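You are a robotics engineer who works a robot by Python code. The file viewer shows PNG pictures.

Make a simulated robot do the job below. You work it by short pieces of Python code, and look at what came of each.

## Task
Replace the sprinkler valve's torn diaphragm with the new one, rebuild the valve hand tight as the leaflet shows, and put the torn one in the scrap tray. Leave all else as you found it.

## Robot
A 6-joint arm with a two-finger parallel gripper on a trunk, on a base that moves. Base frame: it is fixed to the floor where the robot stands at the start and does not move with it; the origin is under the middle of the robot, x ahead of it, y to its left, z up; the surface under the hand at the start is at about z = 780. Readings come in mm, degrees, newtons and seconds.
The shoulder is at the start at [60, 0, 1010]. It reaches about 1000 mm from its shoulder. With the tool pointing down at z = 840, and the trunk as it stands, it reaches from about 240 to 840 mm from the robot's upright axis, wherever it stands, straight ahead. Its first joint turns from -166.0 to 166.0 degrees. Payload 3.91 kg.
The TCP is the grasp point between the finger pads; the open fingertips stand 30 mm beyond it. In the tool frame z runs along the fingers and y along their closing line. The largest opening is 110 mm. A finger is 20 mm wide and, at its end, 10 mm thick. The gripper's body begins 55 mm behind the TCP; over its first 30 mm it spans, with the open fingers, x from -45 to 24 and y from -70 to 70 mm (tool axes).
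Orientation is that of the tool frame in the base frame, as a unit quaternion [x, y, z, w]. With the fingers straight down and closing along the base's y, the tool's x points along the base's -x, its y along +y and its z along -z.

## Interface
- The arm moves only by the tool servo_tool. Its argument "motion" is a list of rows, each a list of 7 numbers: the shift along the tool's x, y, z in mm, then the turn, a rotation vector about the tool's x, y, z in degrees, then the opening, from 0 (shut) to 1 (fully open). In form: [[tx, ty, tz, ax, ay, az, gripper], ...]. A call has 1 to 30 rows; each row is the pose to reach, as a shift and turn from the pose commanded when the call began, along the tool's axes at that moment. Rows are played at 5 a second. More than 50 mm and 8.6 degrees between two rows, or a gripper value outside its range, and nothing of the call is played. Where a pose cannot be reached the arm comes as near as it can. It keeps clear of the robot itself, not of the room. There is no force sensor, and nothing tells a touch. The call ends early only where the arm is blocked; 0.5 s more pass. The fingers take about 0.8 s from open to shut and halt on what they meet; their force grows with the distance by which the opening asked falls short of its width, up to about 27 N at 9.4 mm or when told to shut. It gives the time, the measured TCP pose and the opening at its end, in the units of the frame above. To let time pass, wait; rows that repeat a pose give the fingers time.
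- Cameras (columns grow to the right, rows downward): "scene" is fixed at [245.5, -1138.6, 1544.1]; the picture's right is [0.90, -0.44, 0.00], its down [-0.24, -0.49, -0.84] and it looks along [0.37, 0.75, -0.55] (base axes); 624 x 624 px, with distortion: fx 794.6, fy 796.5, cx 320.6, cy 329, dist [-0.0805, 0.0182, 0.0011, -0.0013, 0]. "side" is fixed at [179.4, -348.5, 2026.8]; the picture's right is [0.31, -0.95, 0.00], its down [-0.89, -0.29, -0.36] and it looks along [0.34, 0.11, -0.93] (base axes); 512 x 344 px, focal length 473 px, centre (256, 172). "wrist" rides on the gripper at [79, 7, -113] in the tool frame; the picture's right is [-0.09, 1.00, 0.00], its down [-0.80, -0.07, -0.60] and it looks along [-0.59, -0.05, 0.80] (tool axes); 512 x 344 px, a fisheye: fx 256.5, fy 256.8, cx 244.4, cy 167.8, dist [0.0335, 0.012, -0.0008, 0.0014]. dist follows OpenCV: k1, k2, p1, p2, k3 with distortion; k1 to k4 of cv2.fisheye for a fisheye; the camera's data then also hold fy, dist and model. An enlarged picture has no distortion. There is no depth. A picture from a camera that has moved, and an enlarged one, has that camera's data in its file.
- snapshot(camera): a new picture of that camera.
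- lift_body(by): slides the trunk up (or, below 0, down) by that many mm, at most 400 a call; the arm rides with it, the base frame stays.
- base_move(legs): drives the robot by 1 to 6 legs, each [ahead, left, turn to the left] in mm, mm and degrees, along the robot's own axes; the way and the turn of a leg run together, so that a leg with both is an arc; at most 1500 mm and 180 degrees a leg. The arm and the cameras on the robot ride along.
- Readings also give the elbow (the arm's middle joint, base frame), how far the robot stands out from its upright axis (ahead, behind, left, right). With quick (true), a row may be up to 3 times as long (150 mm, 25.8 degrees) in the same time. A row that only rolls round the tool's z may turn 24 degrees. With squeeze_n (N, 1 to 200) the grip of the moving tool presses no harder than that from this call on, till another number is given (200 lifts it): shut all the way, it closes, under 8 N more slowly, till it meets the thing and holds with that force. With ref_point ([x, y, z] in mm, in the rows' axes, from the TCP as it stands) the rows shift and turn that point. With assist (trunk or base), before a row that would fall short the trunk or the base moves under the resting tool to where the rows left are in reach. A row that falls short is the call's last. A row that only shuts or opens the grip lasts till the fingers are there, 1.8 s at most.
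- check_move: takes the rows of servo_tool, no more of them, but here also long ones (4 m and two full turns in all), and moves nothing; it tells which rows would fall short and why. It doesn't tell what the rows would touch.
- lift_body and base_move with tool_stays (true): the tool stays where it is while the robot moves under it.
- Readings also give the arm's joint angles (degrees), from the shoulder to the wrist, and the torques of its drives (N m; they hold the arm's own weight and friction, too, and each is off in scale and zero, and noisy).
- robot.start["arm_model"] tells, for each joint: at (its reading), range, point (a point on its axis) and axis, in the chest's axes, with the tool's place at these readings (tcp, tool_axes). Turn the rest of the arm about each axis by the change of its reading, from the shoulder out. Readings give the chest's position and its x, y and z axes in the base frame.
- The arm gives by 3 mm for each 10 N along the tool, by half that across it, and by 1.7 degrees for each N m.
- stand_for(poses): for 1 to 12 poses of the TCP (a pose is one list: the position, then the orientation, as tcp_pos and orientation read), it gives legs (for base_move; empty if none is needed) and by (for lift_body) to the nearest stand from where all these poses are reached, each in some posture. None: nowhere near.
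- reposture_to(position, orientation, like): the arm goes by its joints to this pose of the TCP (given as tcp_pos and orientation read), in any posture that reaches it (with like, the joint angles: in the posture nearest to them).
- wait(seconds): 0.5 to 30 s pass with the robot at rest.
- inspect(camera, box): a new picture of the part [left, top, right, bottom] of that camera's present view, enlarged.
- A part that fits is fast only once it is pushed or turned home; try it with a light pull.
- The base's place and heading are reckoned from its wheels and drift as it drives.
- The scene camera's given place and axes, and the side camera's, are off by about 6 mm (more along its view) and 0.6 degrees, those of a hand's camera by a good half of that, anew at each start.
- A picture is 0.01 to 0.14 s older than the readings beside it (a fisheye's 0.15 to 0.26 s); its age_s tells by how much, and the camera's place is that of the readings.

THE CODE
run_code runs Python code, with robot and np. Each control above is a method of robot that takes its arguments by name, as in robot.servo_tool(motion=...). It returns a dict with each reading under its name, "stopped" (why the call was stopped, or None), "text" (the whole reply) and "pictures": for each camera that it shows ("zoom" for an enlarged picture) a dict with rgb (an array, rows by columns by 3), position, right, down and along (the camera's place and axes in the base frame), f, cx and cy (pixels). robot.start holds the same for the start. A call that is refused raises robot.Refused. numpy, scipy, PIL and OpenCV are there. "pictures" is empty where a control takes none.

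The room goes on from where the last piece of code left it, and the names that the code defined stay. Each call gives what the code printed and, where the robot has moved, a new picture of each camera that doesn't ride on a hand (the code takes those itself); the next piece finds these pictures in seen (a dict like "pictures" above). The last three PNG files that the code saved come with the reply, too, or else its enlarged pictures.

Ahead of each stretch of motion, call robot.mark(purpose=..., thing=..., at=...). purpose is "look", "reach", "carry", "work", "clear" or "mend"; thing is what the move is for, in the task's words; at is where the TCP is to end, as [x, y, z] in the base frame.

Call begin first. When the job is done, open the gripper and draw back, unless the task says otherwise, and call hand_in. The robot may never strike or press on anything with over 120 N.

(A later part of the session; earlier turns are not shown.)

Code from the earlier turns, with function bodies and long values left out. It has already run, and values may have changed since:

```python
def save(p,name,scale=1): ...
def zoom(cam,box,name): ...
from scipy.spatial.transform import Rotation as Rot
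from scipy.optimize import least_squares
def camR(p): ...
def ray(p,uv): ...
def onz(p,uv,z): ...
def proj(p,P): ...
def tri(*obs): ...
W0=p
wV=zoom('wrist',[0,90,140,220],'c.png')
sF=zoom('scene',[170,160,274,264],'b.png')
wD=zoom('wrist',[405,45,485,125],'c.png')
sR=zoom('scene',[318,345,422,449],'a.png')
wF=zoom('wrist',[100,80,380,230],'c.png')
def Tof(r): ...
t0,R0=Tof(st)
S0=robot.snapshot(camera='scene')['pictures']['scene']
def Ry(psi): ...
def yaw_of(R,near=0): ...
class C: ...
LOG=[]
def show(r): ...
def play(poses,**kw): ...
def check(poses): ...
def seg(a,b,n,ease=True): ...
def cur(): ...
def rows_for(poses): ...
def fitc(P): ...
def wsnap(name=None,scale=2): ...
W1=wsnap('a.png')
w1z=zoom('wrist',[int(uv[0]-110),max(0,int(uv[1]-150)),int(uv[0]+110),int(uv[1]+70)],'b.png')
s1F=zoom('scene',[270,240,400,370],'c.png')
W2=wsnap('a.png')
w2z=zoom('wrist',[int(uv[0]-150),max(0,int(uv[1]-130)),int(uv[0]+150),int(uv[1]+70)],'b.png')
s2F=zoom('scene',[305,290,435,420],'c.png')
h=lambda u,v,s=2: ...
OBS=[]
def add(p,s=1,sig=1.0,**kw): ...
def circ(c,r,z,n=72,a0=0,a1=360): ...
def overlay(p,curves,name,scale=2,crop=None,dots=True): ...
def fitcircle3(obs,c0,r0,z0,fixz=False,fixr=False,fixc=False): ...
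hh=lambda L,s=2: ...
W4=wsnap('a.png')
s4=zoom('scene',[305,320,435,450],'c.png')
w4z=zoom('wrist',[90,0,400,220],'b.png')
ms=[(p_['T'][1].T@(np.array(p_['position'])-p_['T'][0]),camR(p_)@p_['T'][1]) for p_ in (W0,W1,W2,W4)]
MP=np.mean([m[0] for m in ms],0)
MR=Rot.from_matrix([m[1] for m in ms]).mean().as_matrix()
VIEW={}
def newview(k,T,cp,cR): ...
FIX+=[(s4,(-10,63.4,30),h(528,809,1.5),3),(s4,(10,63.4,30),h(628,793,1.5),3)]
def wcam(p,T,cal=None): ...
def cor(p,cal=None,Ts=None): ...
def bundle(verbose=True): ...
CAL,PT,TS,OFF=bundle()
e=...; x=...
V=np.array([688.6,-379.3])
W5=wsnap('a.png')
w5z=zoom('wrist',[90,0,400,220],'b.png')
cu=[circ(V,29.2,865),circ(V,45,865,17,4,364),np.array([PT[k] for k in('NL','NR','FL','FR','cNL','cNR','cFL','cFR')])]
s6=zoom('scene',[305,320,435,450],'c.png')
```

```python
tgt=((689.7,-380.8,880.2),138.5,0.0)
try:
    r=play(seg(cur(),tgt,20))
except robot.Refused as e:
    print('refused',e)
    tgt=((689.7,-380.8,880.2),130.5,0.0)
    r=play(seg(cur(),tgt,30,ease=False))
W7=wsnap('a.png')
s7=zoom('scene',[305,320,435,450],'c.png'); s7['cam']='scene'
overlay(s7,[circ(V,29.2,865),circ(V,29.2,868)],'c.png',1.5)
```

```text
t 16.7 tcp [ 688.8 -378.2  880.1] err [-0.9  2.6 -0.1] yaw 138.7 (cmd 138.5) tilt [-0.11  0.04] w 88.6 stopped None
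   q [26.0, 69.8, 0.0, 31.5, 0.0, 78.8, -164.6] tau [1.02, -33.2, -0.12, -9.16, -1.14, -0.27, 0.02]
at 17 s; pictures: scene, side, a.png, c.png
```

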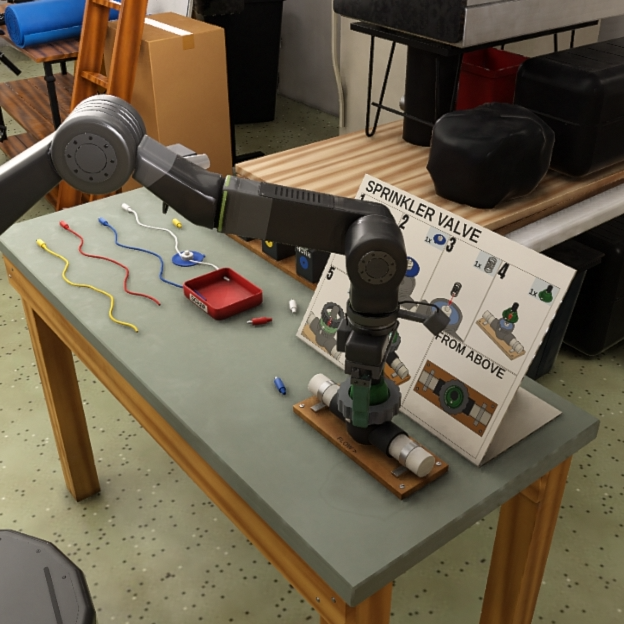

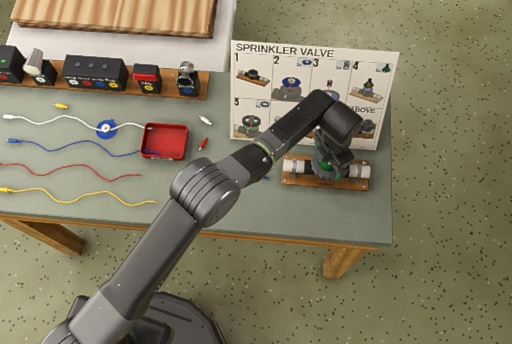

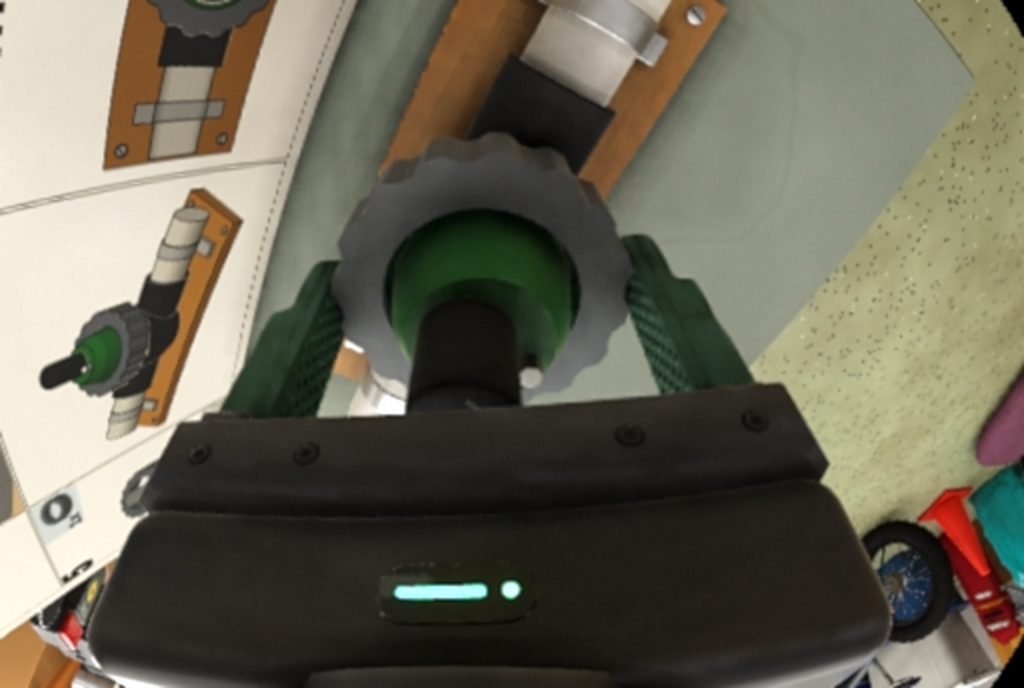

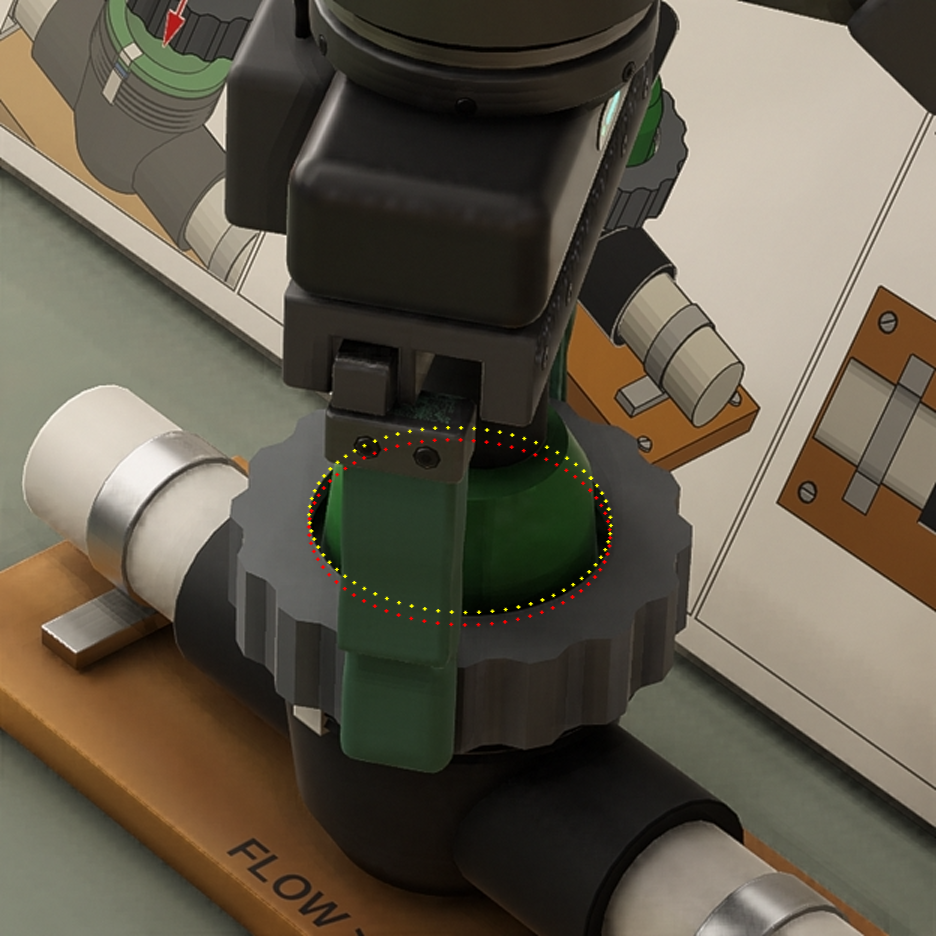

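```python
r=play(seg(cur(),((689.7,-380.8,883.7),138.5,0.0),2))
s8=zoom('scene',[305,320,435,450],'c.png'); s8['cam']='scene'
overlay(s8,[circ(V,29.2,865),circ(V,29.2,868),circ(V,29.2,871)],'c.png',1.5)
```

```text
t 17.2 tcp [ 688.8 -378.2  880.2] err [-0.9  2.6 -3.5] yaw 138.7 (cmd 138.5) tilt [-0.11  0.04] w 88.9 stopped None
   q [26.0, 69.6, 0.0, 31.7, 0.0, 78.6, -164.6] tau [1.11, -39.66, -0.09, -12.31, -1.69, -0.06, 0.14]
at 17 s; pictures: scene, side, c.png
```

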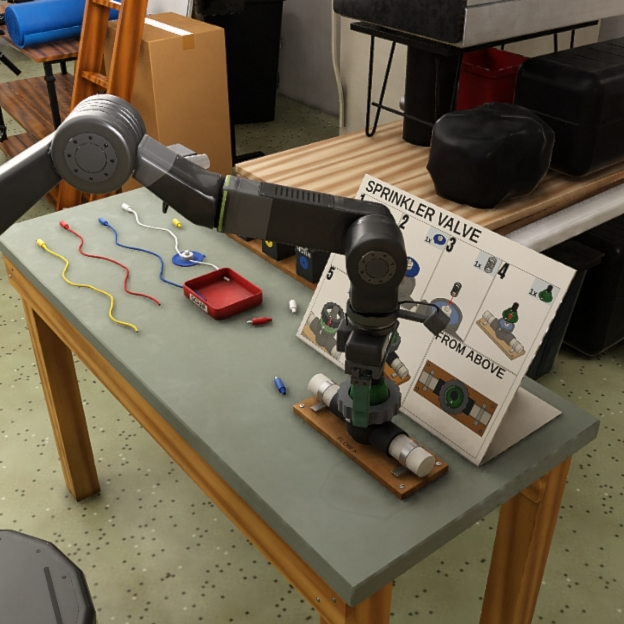

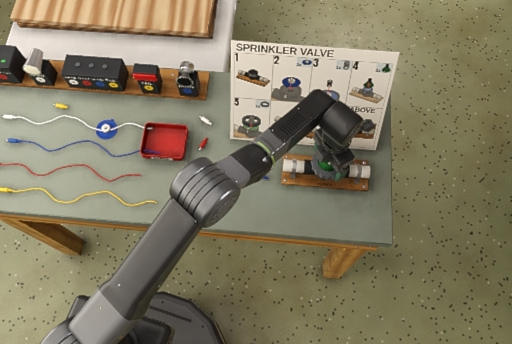

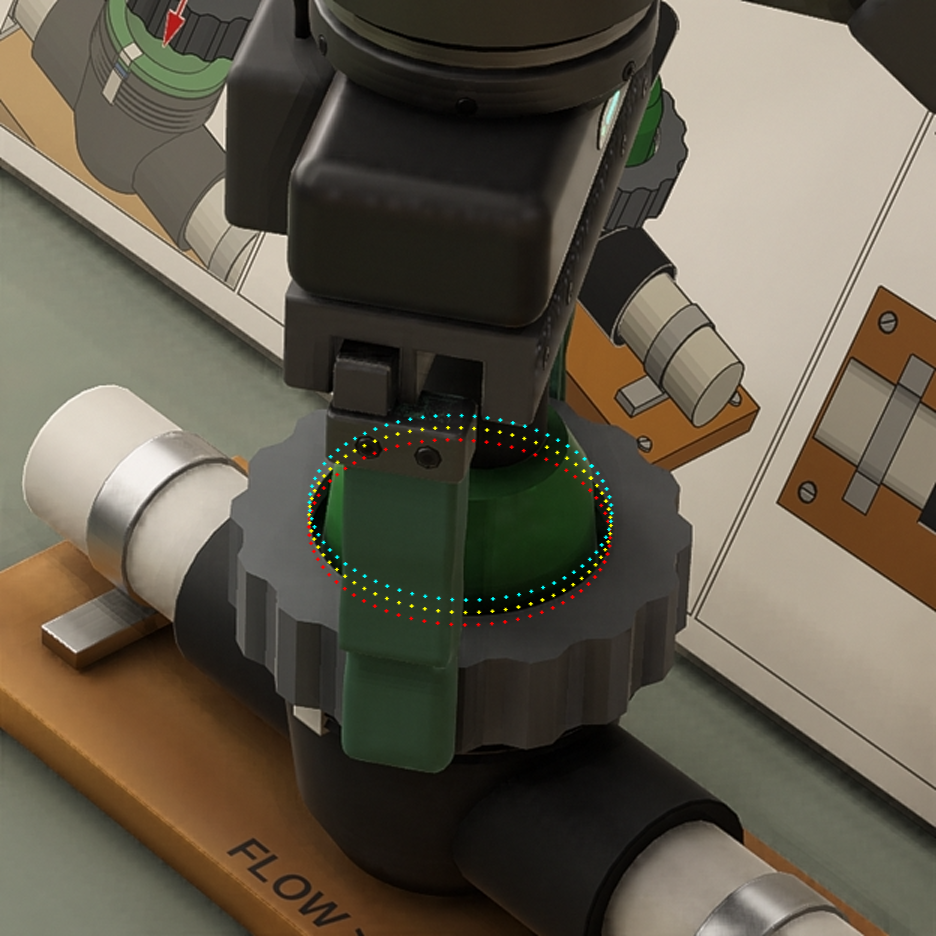

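```python
XY=(689.7,-380.8)
ps=[((*XY,880.2),138.5,0.0),((*XY,880.0),138.5,0.96)]
ps+=seg(ps[-1],((*XY,879.5),-176.5,0.96),17)
ps+=[((*XY,879.5),-176.5,0.0)]
r=play(ps)
W8=wsnap('a.png')
free=False
if r['gripper_width']<90.5 and not r['stopped']:
    z=879.5+2.5
    for k in range(3):
        z+=0.8
        r=play(seg(cur(),((*XY,z),C.psi+105,0.0),8))
        if r['joint torques'][1]>-35 or r['stopped']: free=True; break
print('free',free)
W9=wsnap('b.png')
s9=zoom('scene',[305,320,435,450],'c.png'); s9['cam']='scene'
overlay(s9,[circ(V,29.2,865),circ(V,29.2,868),circ(V,29.2,871)],'c.png',1.5)
```

```text
t 22.9 tcp [ 689.6 -378.2  878. ] err [-0.1  2.6 -1.5] yaw -176.6 (cmd -176.5) tilt [0.11 0.  ] w 89.4 stopped None
   q [26.0, 69.7, 0.0, 31.7, 0.1, 78.4, 150.6] tau [0.38, -33.68, 0.25, -9.39, -1.11, 0.9, 0.13]
t 24.9 tcp [ 689.3 -378.1  879.5] err [-0.4  2.7 -3.3] yaw -71.3 (cmd -71.5) tilt [-0.19  0.13] w 89.4 stopped None
   q [26.0, 69.6, 0.0, 31.7, 0.0, 78.6, 45.4] tau [0.7, -38.85, 0.33, -13.04, -1.72, -0.22, 0.14]
t 26.8 tcp [ 688.8 -379.4  879.9] err [-0.9  1.4 -3.7] yaw 33.5 (cmd 33.5) tilt [-0.11 -0.03] w 89.4 stopped None
   q [25.9, 69.4, 0.0, 31.9, -0.1, 78.5, -59.3] tau [-0.95, -39.16, 0.0, -11.92, -1.32, 0.44, 0.08]
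t 28.7 tcp [ 689.4 -379.2  882.4] err [-0.3  1.6 -2. ] yaw 138.8 (cmd 138.5) tilt [ 0.11 -0.04] w 89.4 stopped None
   q [26.0, 69.4, 0.0, 31.9, 0.0, 78.5, -164.7] tau [-1.24, -39.19, 0.01, -12.04, -1.28, 0.62, 0.16]
free False
at 29 s; pictures: scene, side, a.png, b.png, c.png
```

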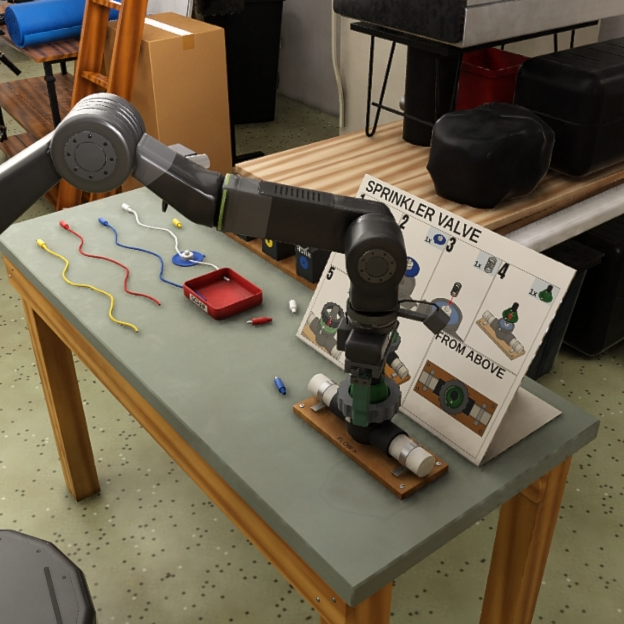

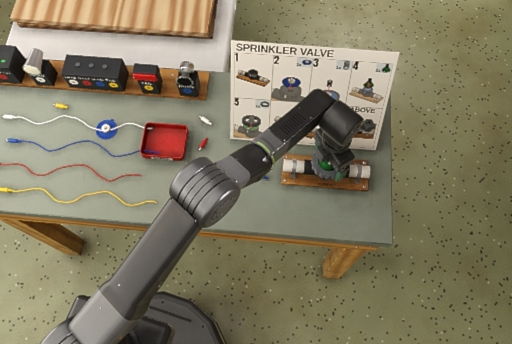

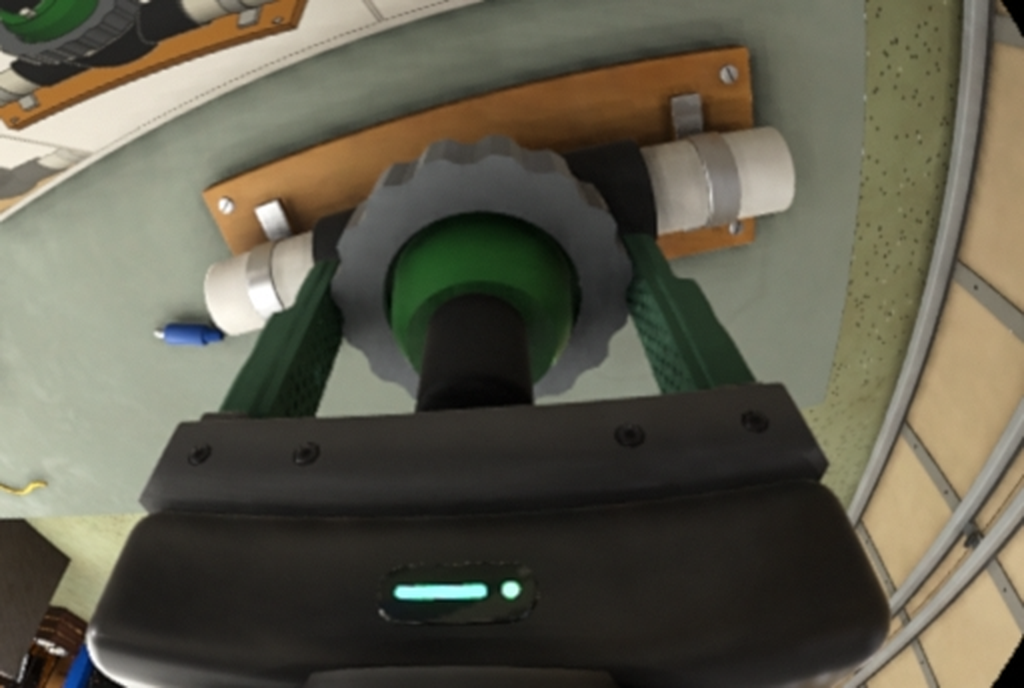

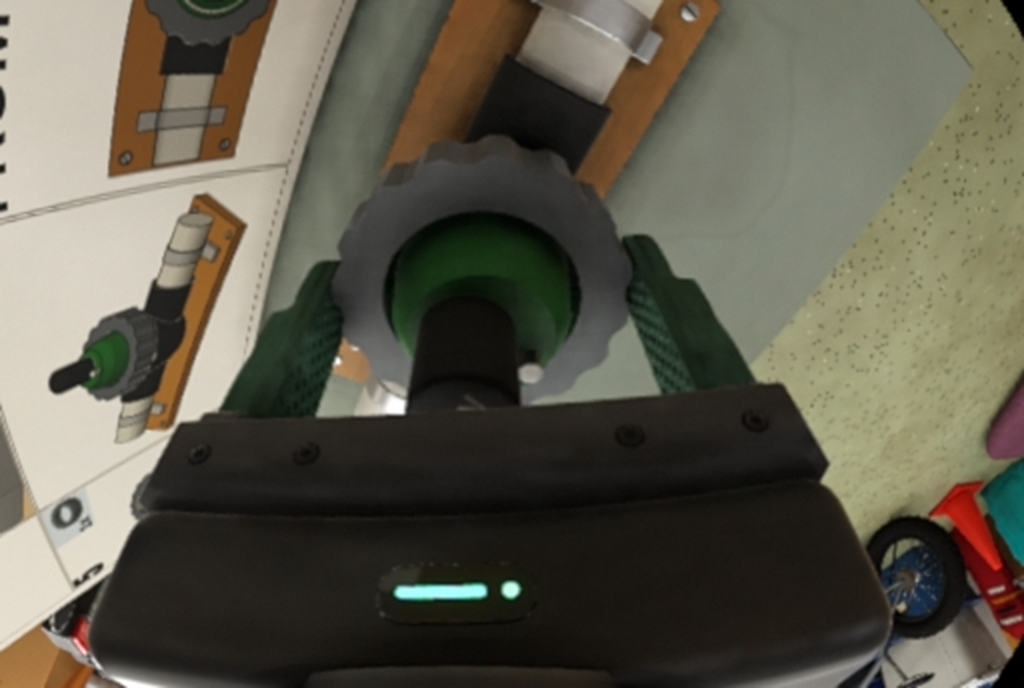

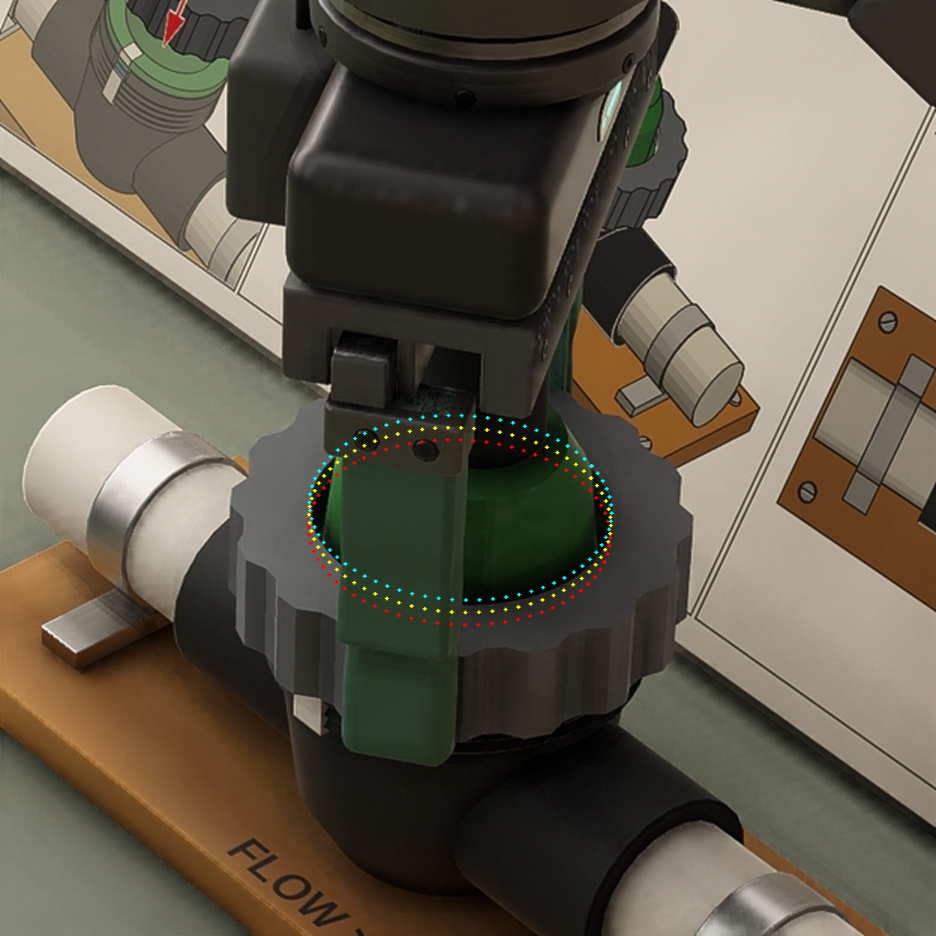

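```python
ps=[((*XY,882.3),138.5,0.0),((*XY,882.3),138.5,0.96)]
ps+=seg(ps[-1],((*XY,882.0),-176.5,0.96),17)
ps+=[((*XY,882.0),-176.5,0.0)]
r=play(ps)
W8=wsnap('a.png')
free=False
if r['gripper_width']<90.5 and not r['stopped']:
    z=882.0+2.5
    for k in range(3):
        z+=0.87
        r=play(seg(cur(),((*XY,z),C.psi+105,0.0),8))
        if r['joint torques'][1]>-35.5 or r['stopped']: free=True; break
print('free',free)
W9=wsnap('b.png')
s9=zoom('scene',[305,320,435,450],'c.png'); s9['cam']='scene'
overlay(s9,[circ(V,29.2,868),circ(V,29.2,871),circ(V,29.2,874)],'c.png',1.5)
```

```text
t 34.3 tcp [ 689.8 -379.7  880.2] err [ 0.1  1.1 -1.8] yaw -176.6 (cmd -176.5) tilt [0.11 0.23] w 88.8 stopped None
   q [26.0, 69.8, 0.0, 31.0, 0.3, 79.1, 150.5] tau [0.66, -34.76, -0.01, -10.7, -1.14, -0.21, 0.17]
t 36.3 tcp [ 688.6 -377.7  881.2] err [-1.1  3.1 -4.2] yaw -71.6 (cmd -71.5) tilt [-0.32 -0.05] w 88.8 stopped None
   q [25.9, 69.5, 0.0, 31.7, -0.1, 79.0, 45.6] tau [0.86, -39.88, 0.12, -12.72, -1.76, 0.32, 0.09]
t 38.2 tcp [ 688.1 -380.3  881.9] err [-1.6  0.5 -4.3] yaw 33.7 (cmd 33.5) tilt [-0.04 -0.25] w 88.8 stopped None
   q [26.0, 69.3, 0.0, 31.9, -0.1, 78.6, -59.7] tau [-1.17, -41.67, 0.24, -13.29, -1.14, -0.61, 0.17]
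t 40.2 tcp [ 690.4 -379.4  886.1] err [ 0.7  1.4 -1. ] yaw 138.5 (cmd 138.5) tilt [0.04 0.11] w 88.8 stopped None
   q [26.1, 69.4, 0.0, 31.0, 0.1, 79.5, -164.6] tau [-0.47, -32.91, 0.09, -9.46, -0.83, -0.07, 0.15]
free True
at 40 s; pictures: scene, side, a.png, b.png, c.png
```

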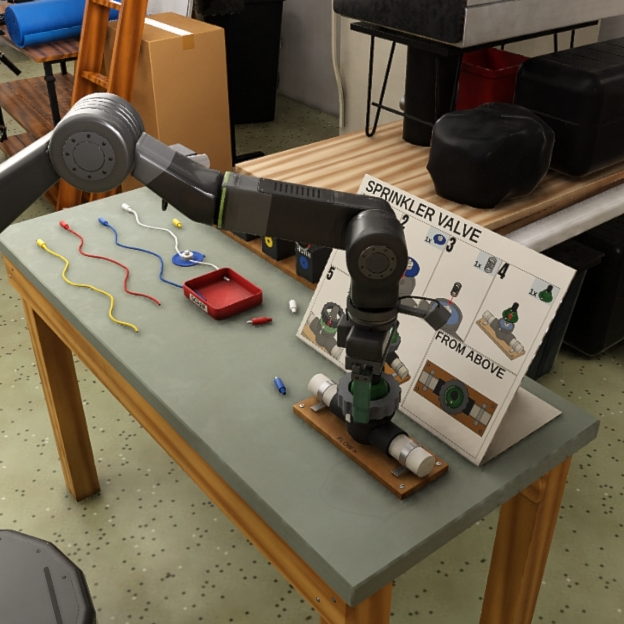

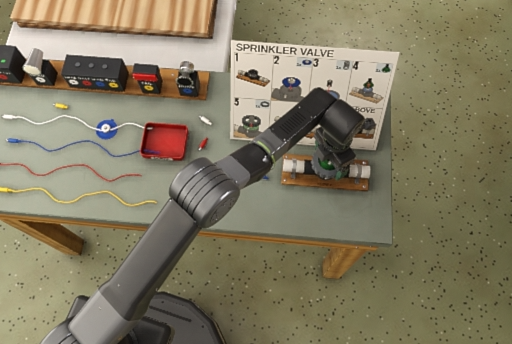

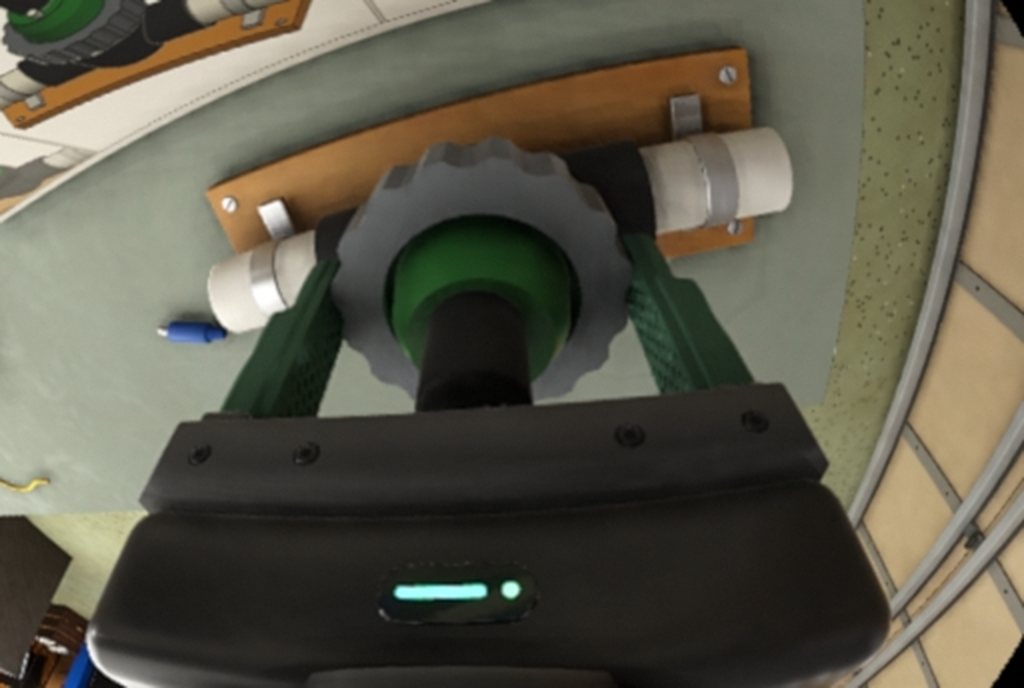

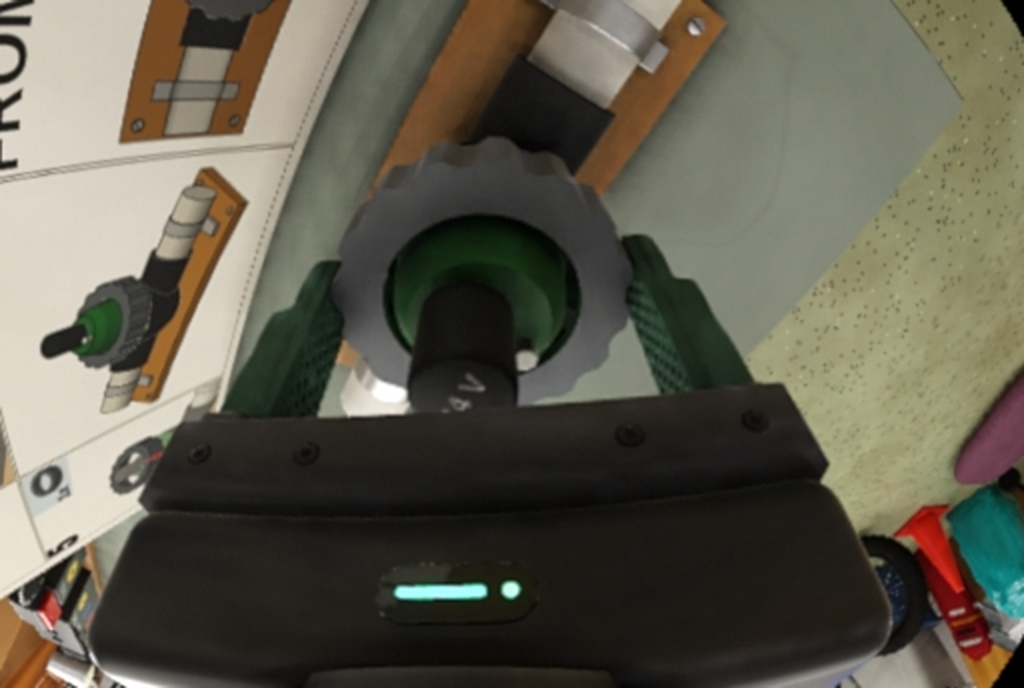

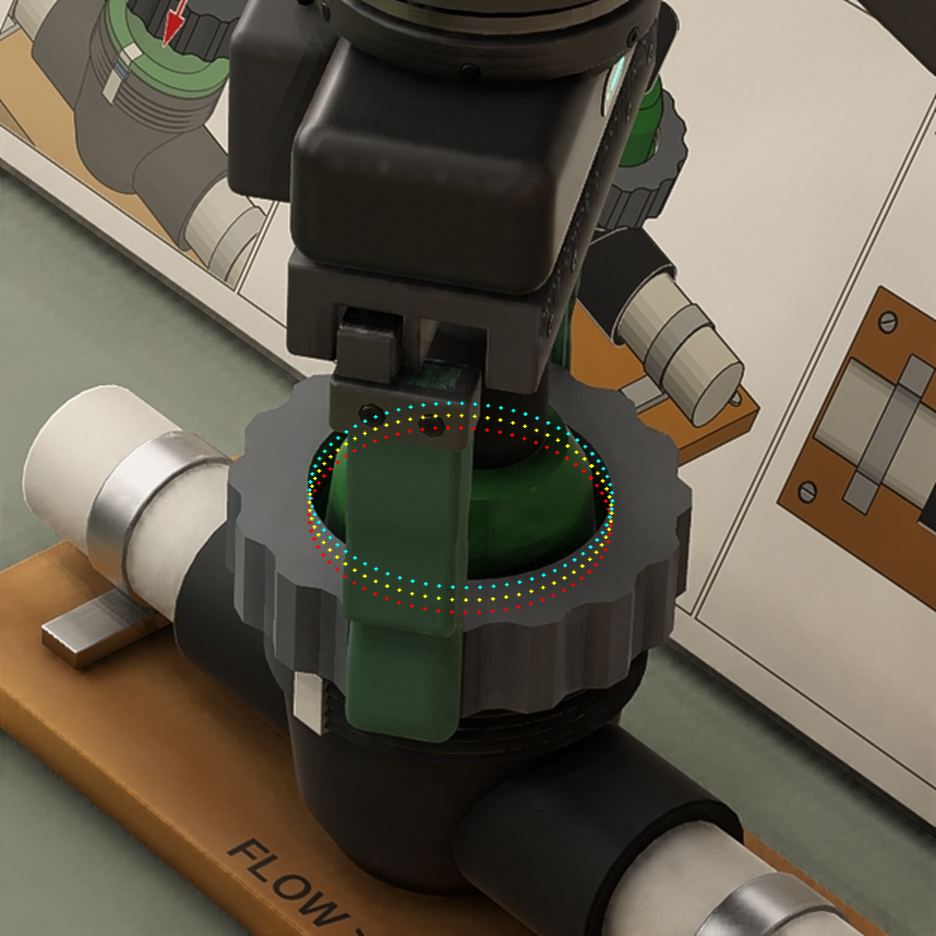

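```python
AU=12.9; U=np.array([np.cos(np.radians(AU)),np.sin(np.radians(AU))]); Vv=np.array([-U[1],U[0]])
XY=np.array(XY)
def uvp(u,v): return XY+u*U+v*Vv
def path(way,rad=30,vmax=36,wmax=8.2,acc=9,v0=5,v1=4):
    """way: list of (pos,psi,grip) after the present pose; rounded corners; steps in mm per row"""
    Wp=[np.r_[C.p,C.psi,C.g]]+[np.r_[np.array(w[0],float),w[1],w[2]] for w in way]
    rads=rad if isinstance(rad,(list,tuple)) else [rad]*len(Wp)
    pts=[Wp[0]]
    for i in range(1,len(Wp)-1):
        a,b,c=Wp[i-1],Wp[i],Wp[i+1]; la=np.linalg.norm((b-a)[:3]); lc=np.linalg.norm((c-b)[:3]); rr=rads[i-1]
        s_=b+(a-b)*min(rr/max(la,1e-6),0.5 if i>1 else 0.9); e=b+(c-b)*min(rr/max(lc,1e-6),0.5 if i<len(Wp)-2 else 0.9)
        pts+=list(np.linspace(pts[-1],s_,40)[1:])
        pts+=[(1-t)**2*s_+2*t*(1-t)*b+t*t*e for t in np.linspace(0,1,40)[1:]]
    pts+=list(np.linspace(pts[-1],Wp[-1],40)[1:]); pts=np.array(pts)
    d=np.diff(pts,axis=0); ds=np.maximum(np.linalg.norm(d[:,:3],axis=1),np.abs(d[:,3])*vmax/wmax)+1e-9
    S=np.r_[0,np.cumsum(ds)]; Sm=(S[1:]+S[:-1])/2
    v=np.minimum(vmax,np.minimum(np.sqrt(v0**2+2*acc*Sm),np.sqrt(v1**2+2*acc*(S[-1]-Sm))))
    T=np.r_[0,np.cumsum(ds/v)]; n=int(np.ceil(T[-1]))
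    out=np.array([np.interp(np.linspace(0,T[-1],n+1)[1:],T,pts[:,k]) for k in range(5)]).T
    return [(o[:3],o[3],o[4]) for o in out]
RING=uvp(-120,150); print(RING)
Sc=cor(S0); print('near edge u',[(onz(Sc,[q],779.3)[:2]-V)@U for q in[(353,588),(150,385)]],'plug',[((onz(Sc,[q],783)[:2]-V)@U,(onz(Sc,[q],783)[:2]-V)@Vv) for q in[(276,377),(284,394)]])
robot.mark(purpose='carry',thing='valve ring',at=[*RING,813])
ps=path([((*XY,985),138.5,0),((*RING,975),68,0),((*RING,817),60,0)],rad=[22,60],acc=7); print(len(ps))
r=play(ps)
WR=wsnap('a.png')
sR2=zoom('scene',[225,330,425,530],'b.png'); sR2['cam']='scene'
sB=zoom('scene',[318,345,422,449],'c.png'); sB['cam']='scene'
```

```text
[ 539.24 -261.38]
near edge u [np.float64(-186.85941517067272), np.float64(-182.2451335329705)] plug [(np.float64(-15.193935296768657), np.float64(203.5378243331509)), (np.float64(-31.49238322803352), np.float64(159.8580529416686))]
19
t 44.3 tcp [ 538.9 -260.3  816.8] err [-0.3  1.1 -0.2] yaw 60.0 (cmd 60.0) tilt [0.1  0.06] w 0.2 stopped None
   q [21.7, 53.2, 0.0, 80.5, 0.3, 46.3, -82.0] tau [-0.38, -25.63, 0.09, -6.58, -0.57, -0.04, 0.14]
at 44 s; pictures: scene, side, a.png, b.png, c.png
```

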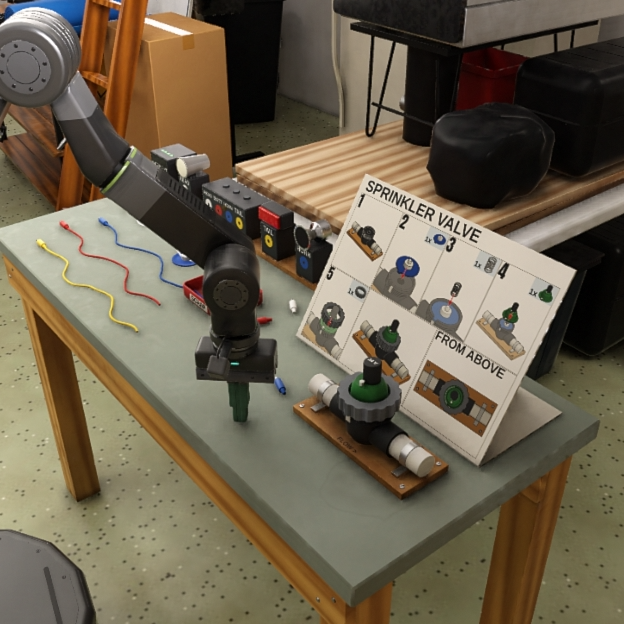

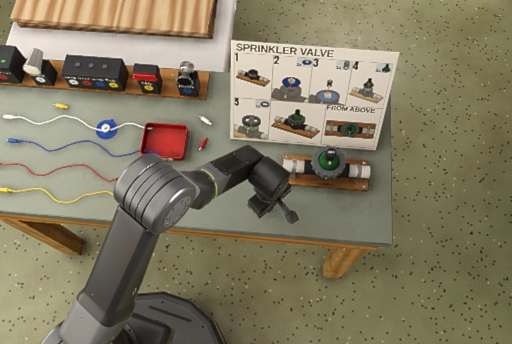

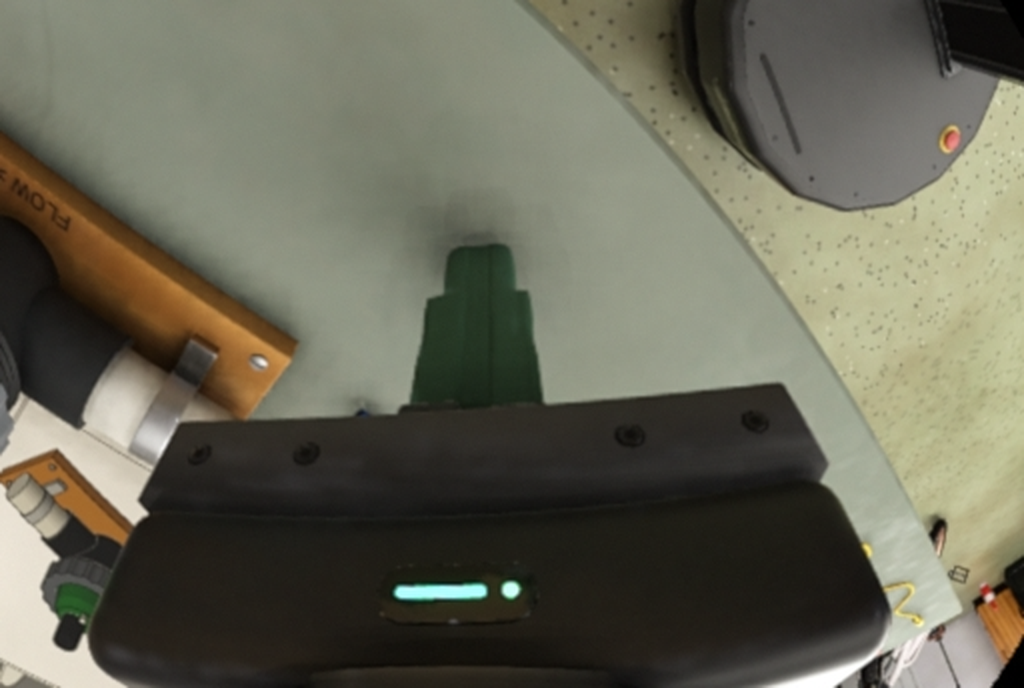

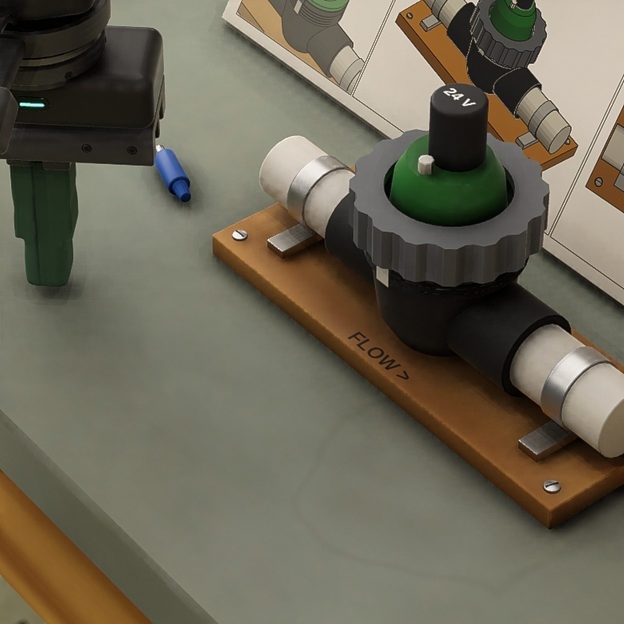

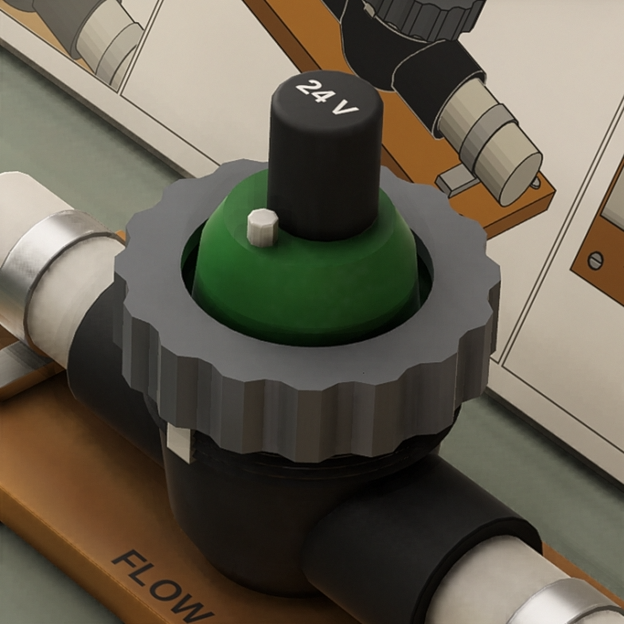

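```python
print(r['text'])
def lobes(c,z,ph,r=45.): return circ(c,r,z,17,ph,ph+360)
overlay(sB,[circ(V,29.2,872.6),lobes(V,872.6,14.5),lobes(V,850.6,14.5)],'a.png',1.6)
overlay(s9,[circ(V,29.2,875.8),lobes(V,875.8,14.5),lobes(V,853.8,14.5)],'b.png',2.4,(300,500,1200,1300))
dB=zoom('side',[296,135,362,193],'c.png'); dB['cam']='side'
overlay(dB,[circ(V,29.2,872.6),lobes(V,872.6,14.5)],'c.png',2)
```

```text
time: 44.3
tcp_pos: [538.9, -260.3, 816.8]
orientation: [-0.5, 0.866, 0.0, 0.001]
gripper_width: 0.2
joint angles: [21.7, 53.2, 0.0, 80.5, 0.3, 46.3, -82.0]
joint torques: [-0.38, -25.63, 0.09, -6.58, -0.57, -0.04, 0.14]
elbow: [351.9, -115.9, 1306.1]
joints allow a turn about the tool's z of: [250.0, -90.0]
trunk travel left (down, up): [-425.0, 115.0]
robot x, y, heading: [0.3, 0.5, -0.1]
stands out: [620.0, 280.0, 280.0, 351.0]
chest position: [1.2, -2.0, 1010.5]
chest axes: [[1.0, 0.0, -0.0015], [0.0, 1.0, 0.0009], [0.0015, -0.0009, 1.0]]
at 44 s; pictures: a.png, b.png, c.png
```

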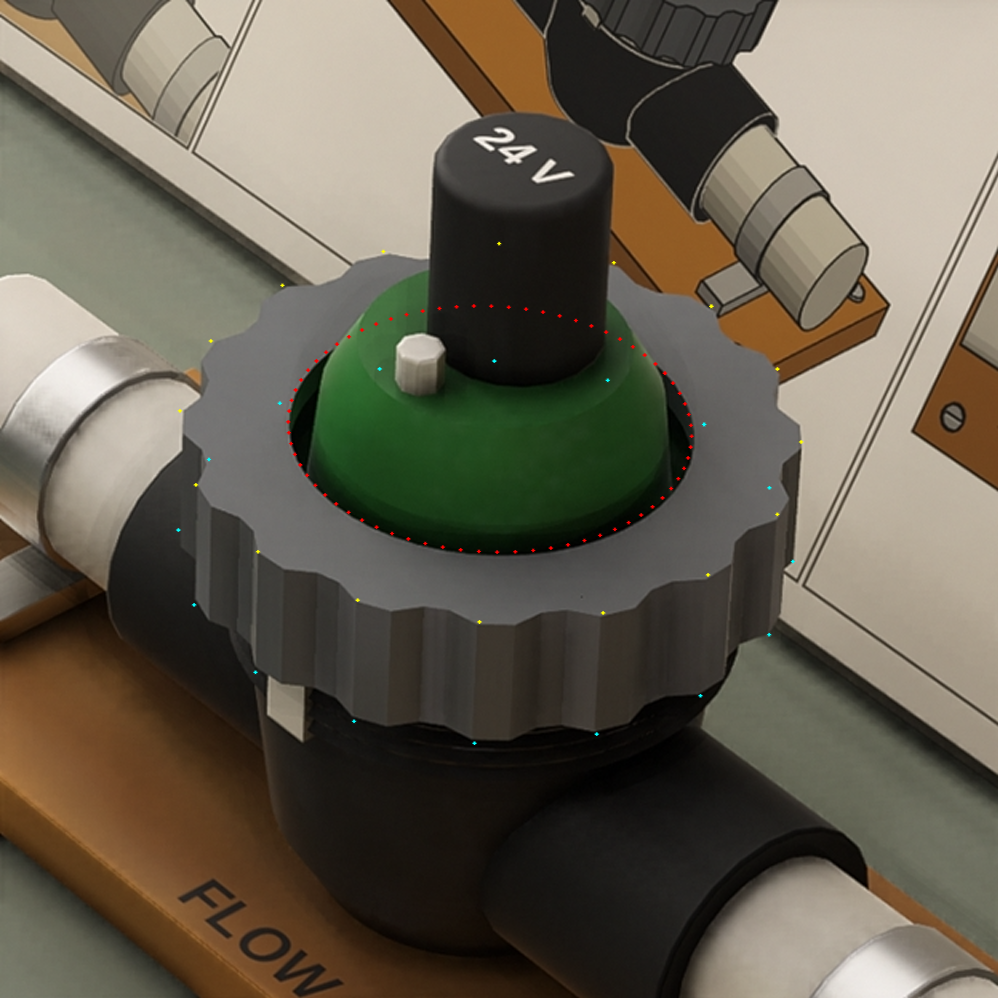

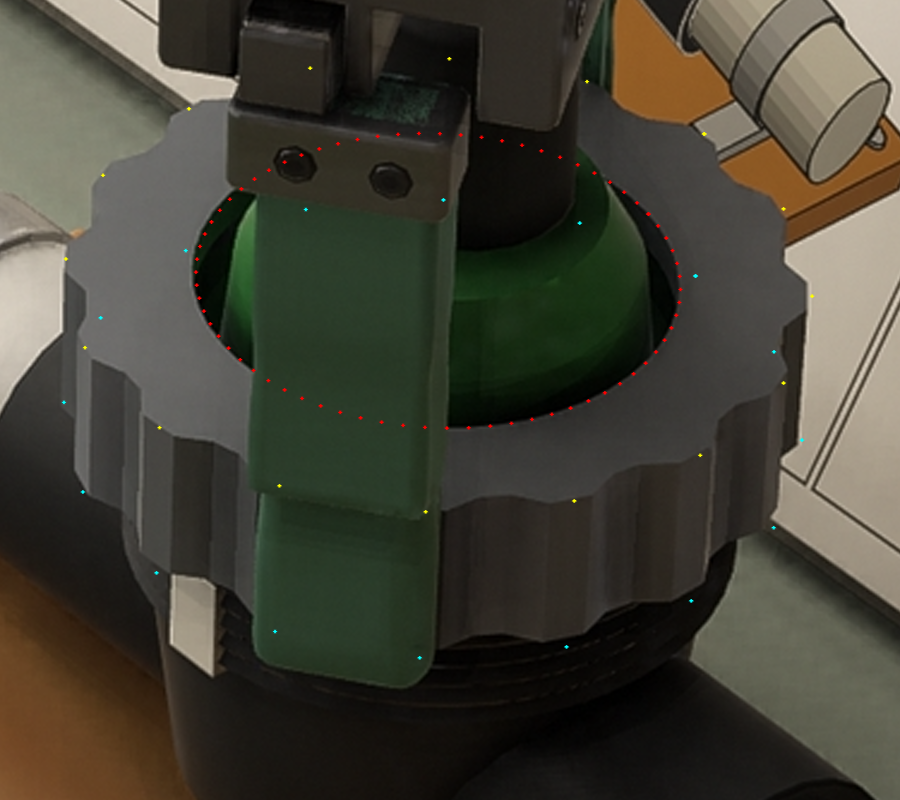

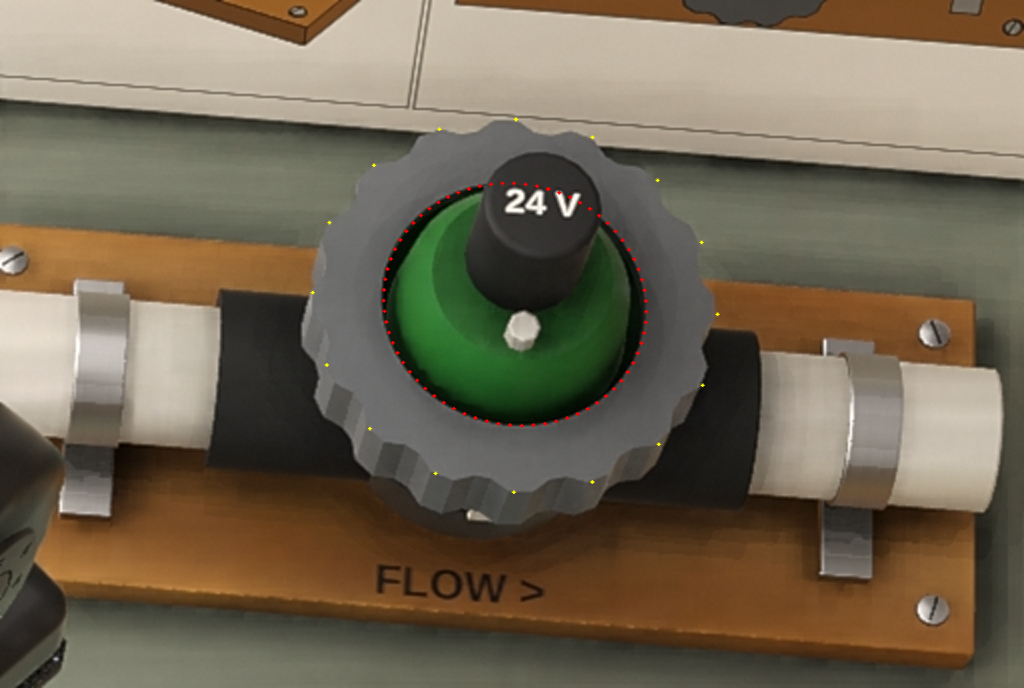

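```python
robot.mark(purpose='mend',thing='valve ring (regrip after it slipped)',at=[688.6,-379.3,882])
ps=path([((*RING,900),50,0.5),((*(XY*0.6+RING*0.4),972),5,0.96),((*XY,968),-37.75,0.96),((*XY,883),-37.75,0.96)],rad=[40,40,25],acc=9); print(len(ps))
r=play(ps)
WA=wsnap('a.png')
t,R=Tof(r)
if np.hypot(*(t[:2]-V))<3.0 and not r['stopped']:
    r=play([(C.p,C.psi,0.0)])
WB=wsnap('b.png')
s9=zoom('scene',[305,320,435,450],'c.png'); s9['cam']='scene'
overlay(s9,[circ(V,29.2,872.3),lobes(V,872.3,18.5)],'c.png',1.5)
```

```text
18
t 48.4 tcp [ 688.2 -379.   881.8] err [-1.5  1.8 -1.2] yaw -37.9 (cmd -37.8) tilt [0.07 0.22] w 105.1 stopped None
   q [26.1, 69.5, 0.0, 31.5, 0.2, 78.8, 11.7] tau [-0.79, -33.52, -0.03, -9.24, -0.86, 0.0, 0.09]
t 49.7 tcp [ 688.5 -378.9  882.4] err [-1.2  1.9 -0.6] yaw -37.8 (cmd -37.8) tilt [0.07 0.22] w 88.6 stopped None
   q [26.1, 69.5, 0.0, 31.5, 0.4, 78.9, 11.7] tau [1.13, -34.28, 0.23, -10.55, -1.43, -0.22, 0.08]
at 50 s; pictures: scene, side, a.png, b.png, c.png
```

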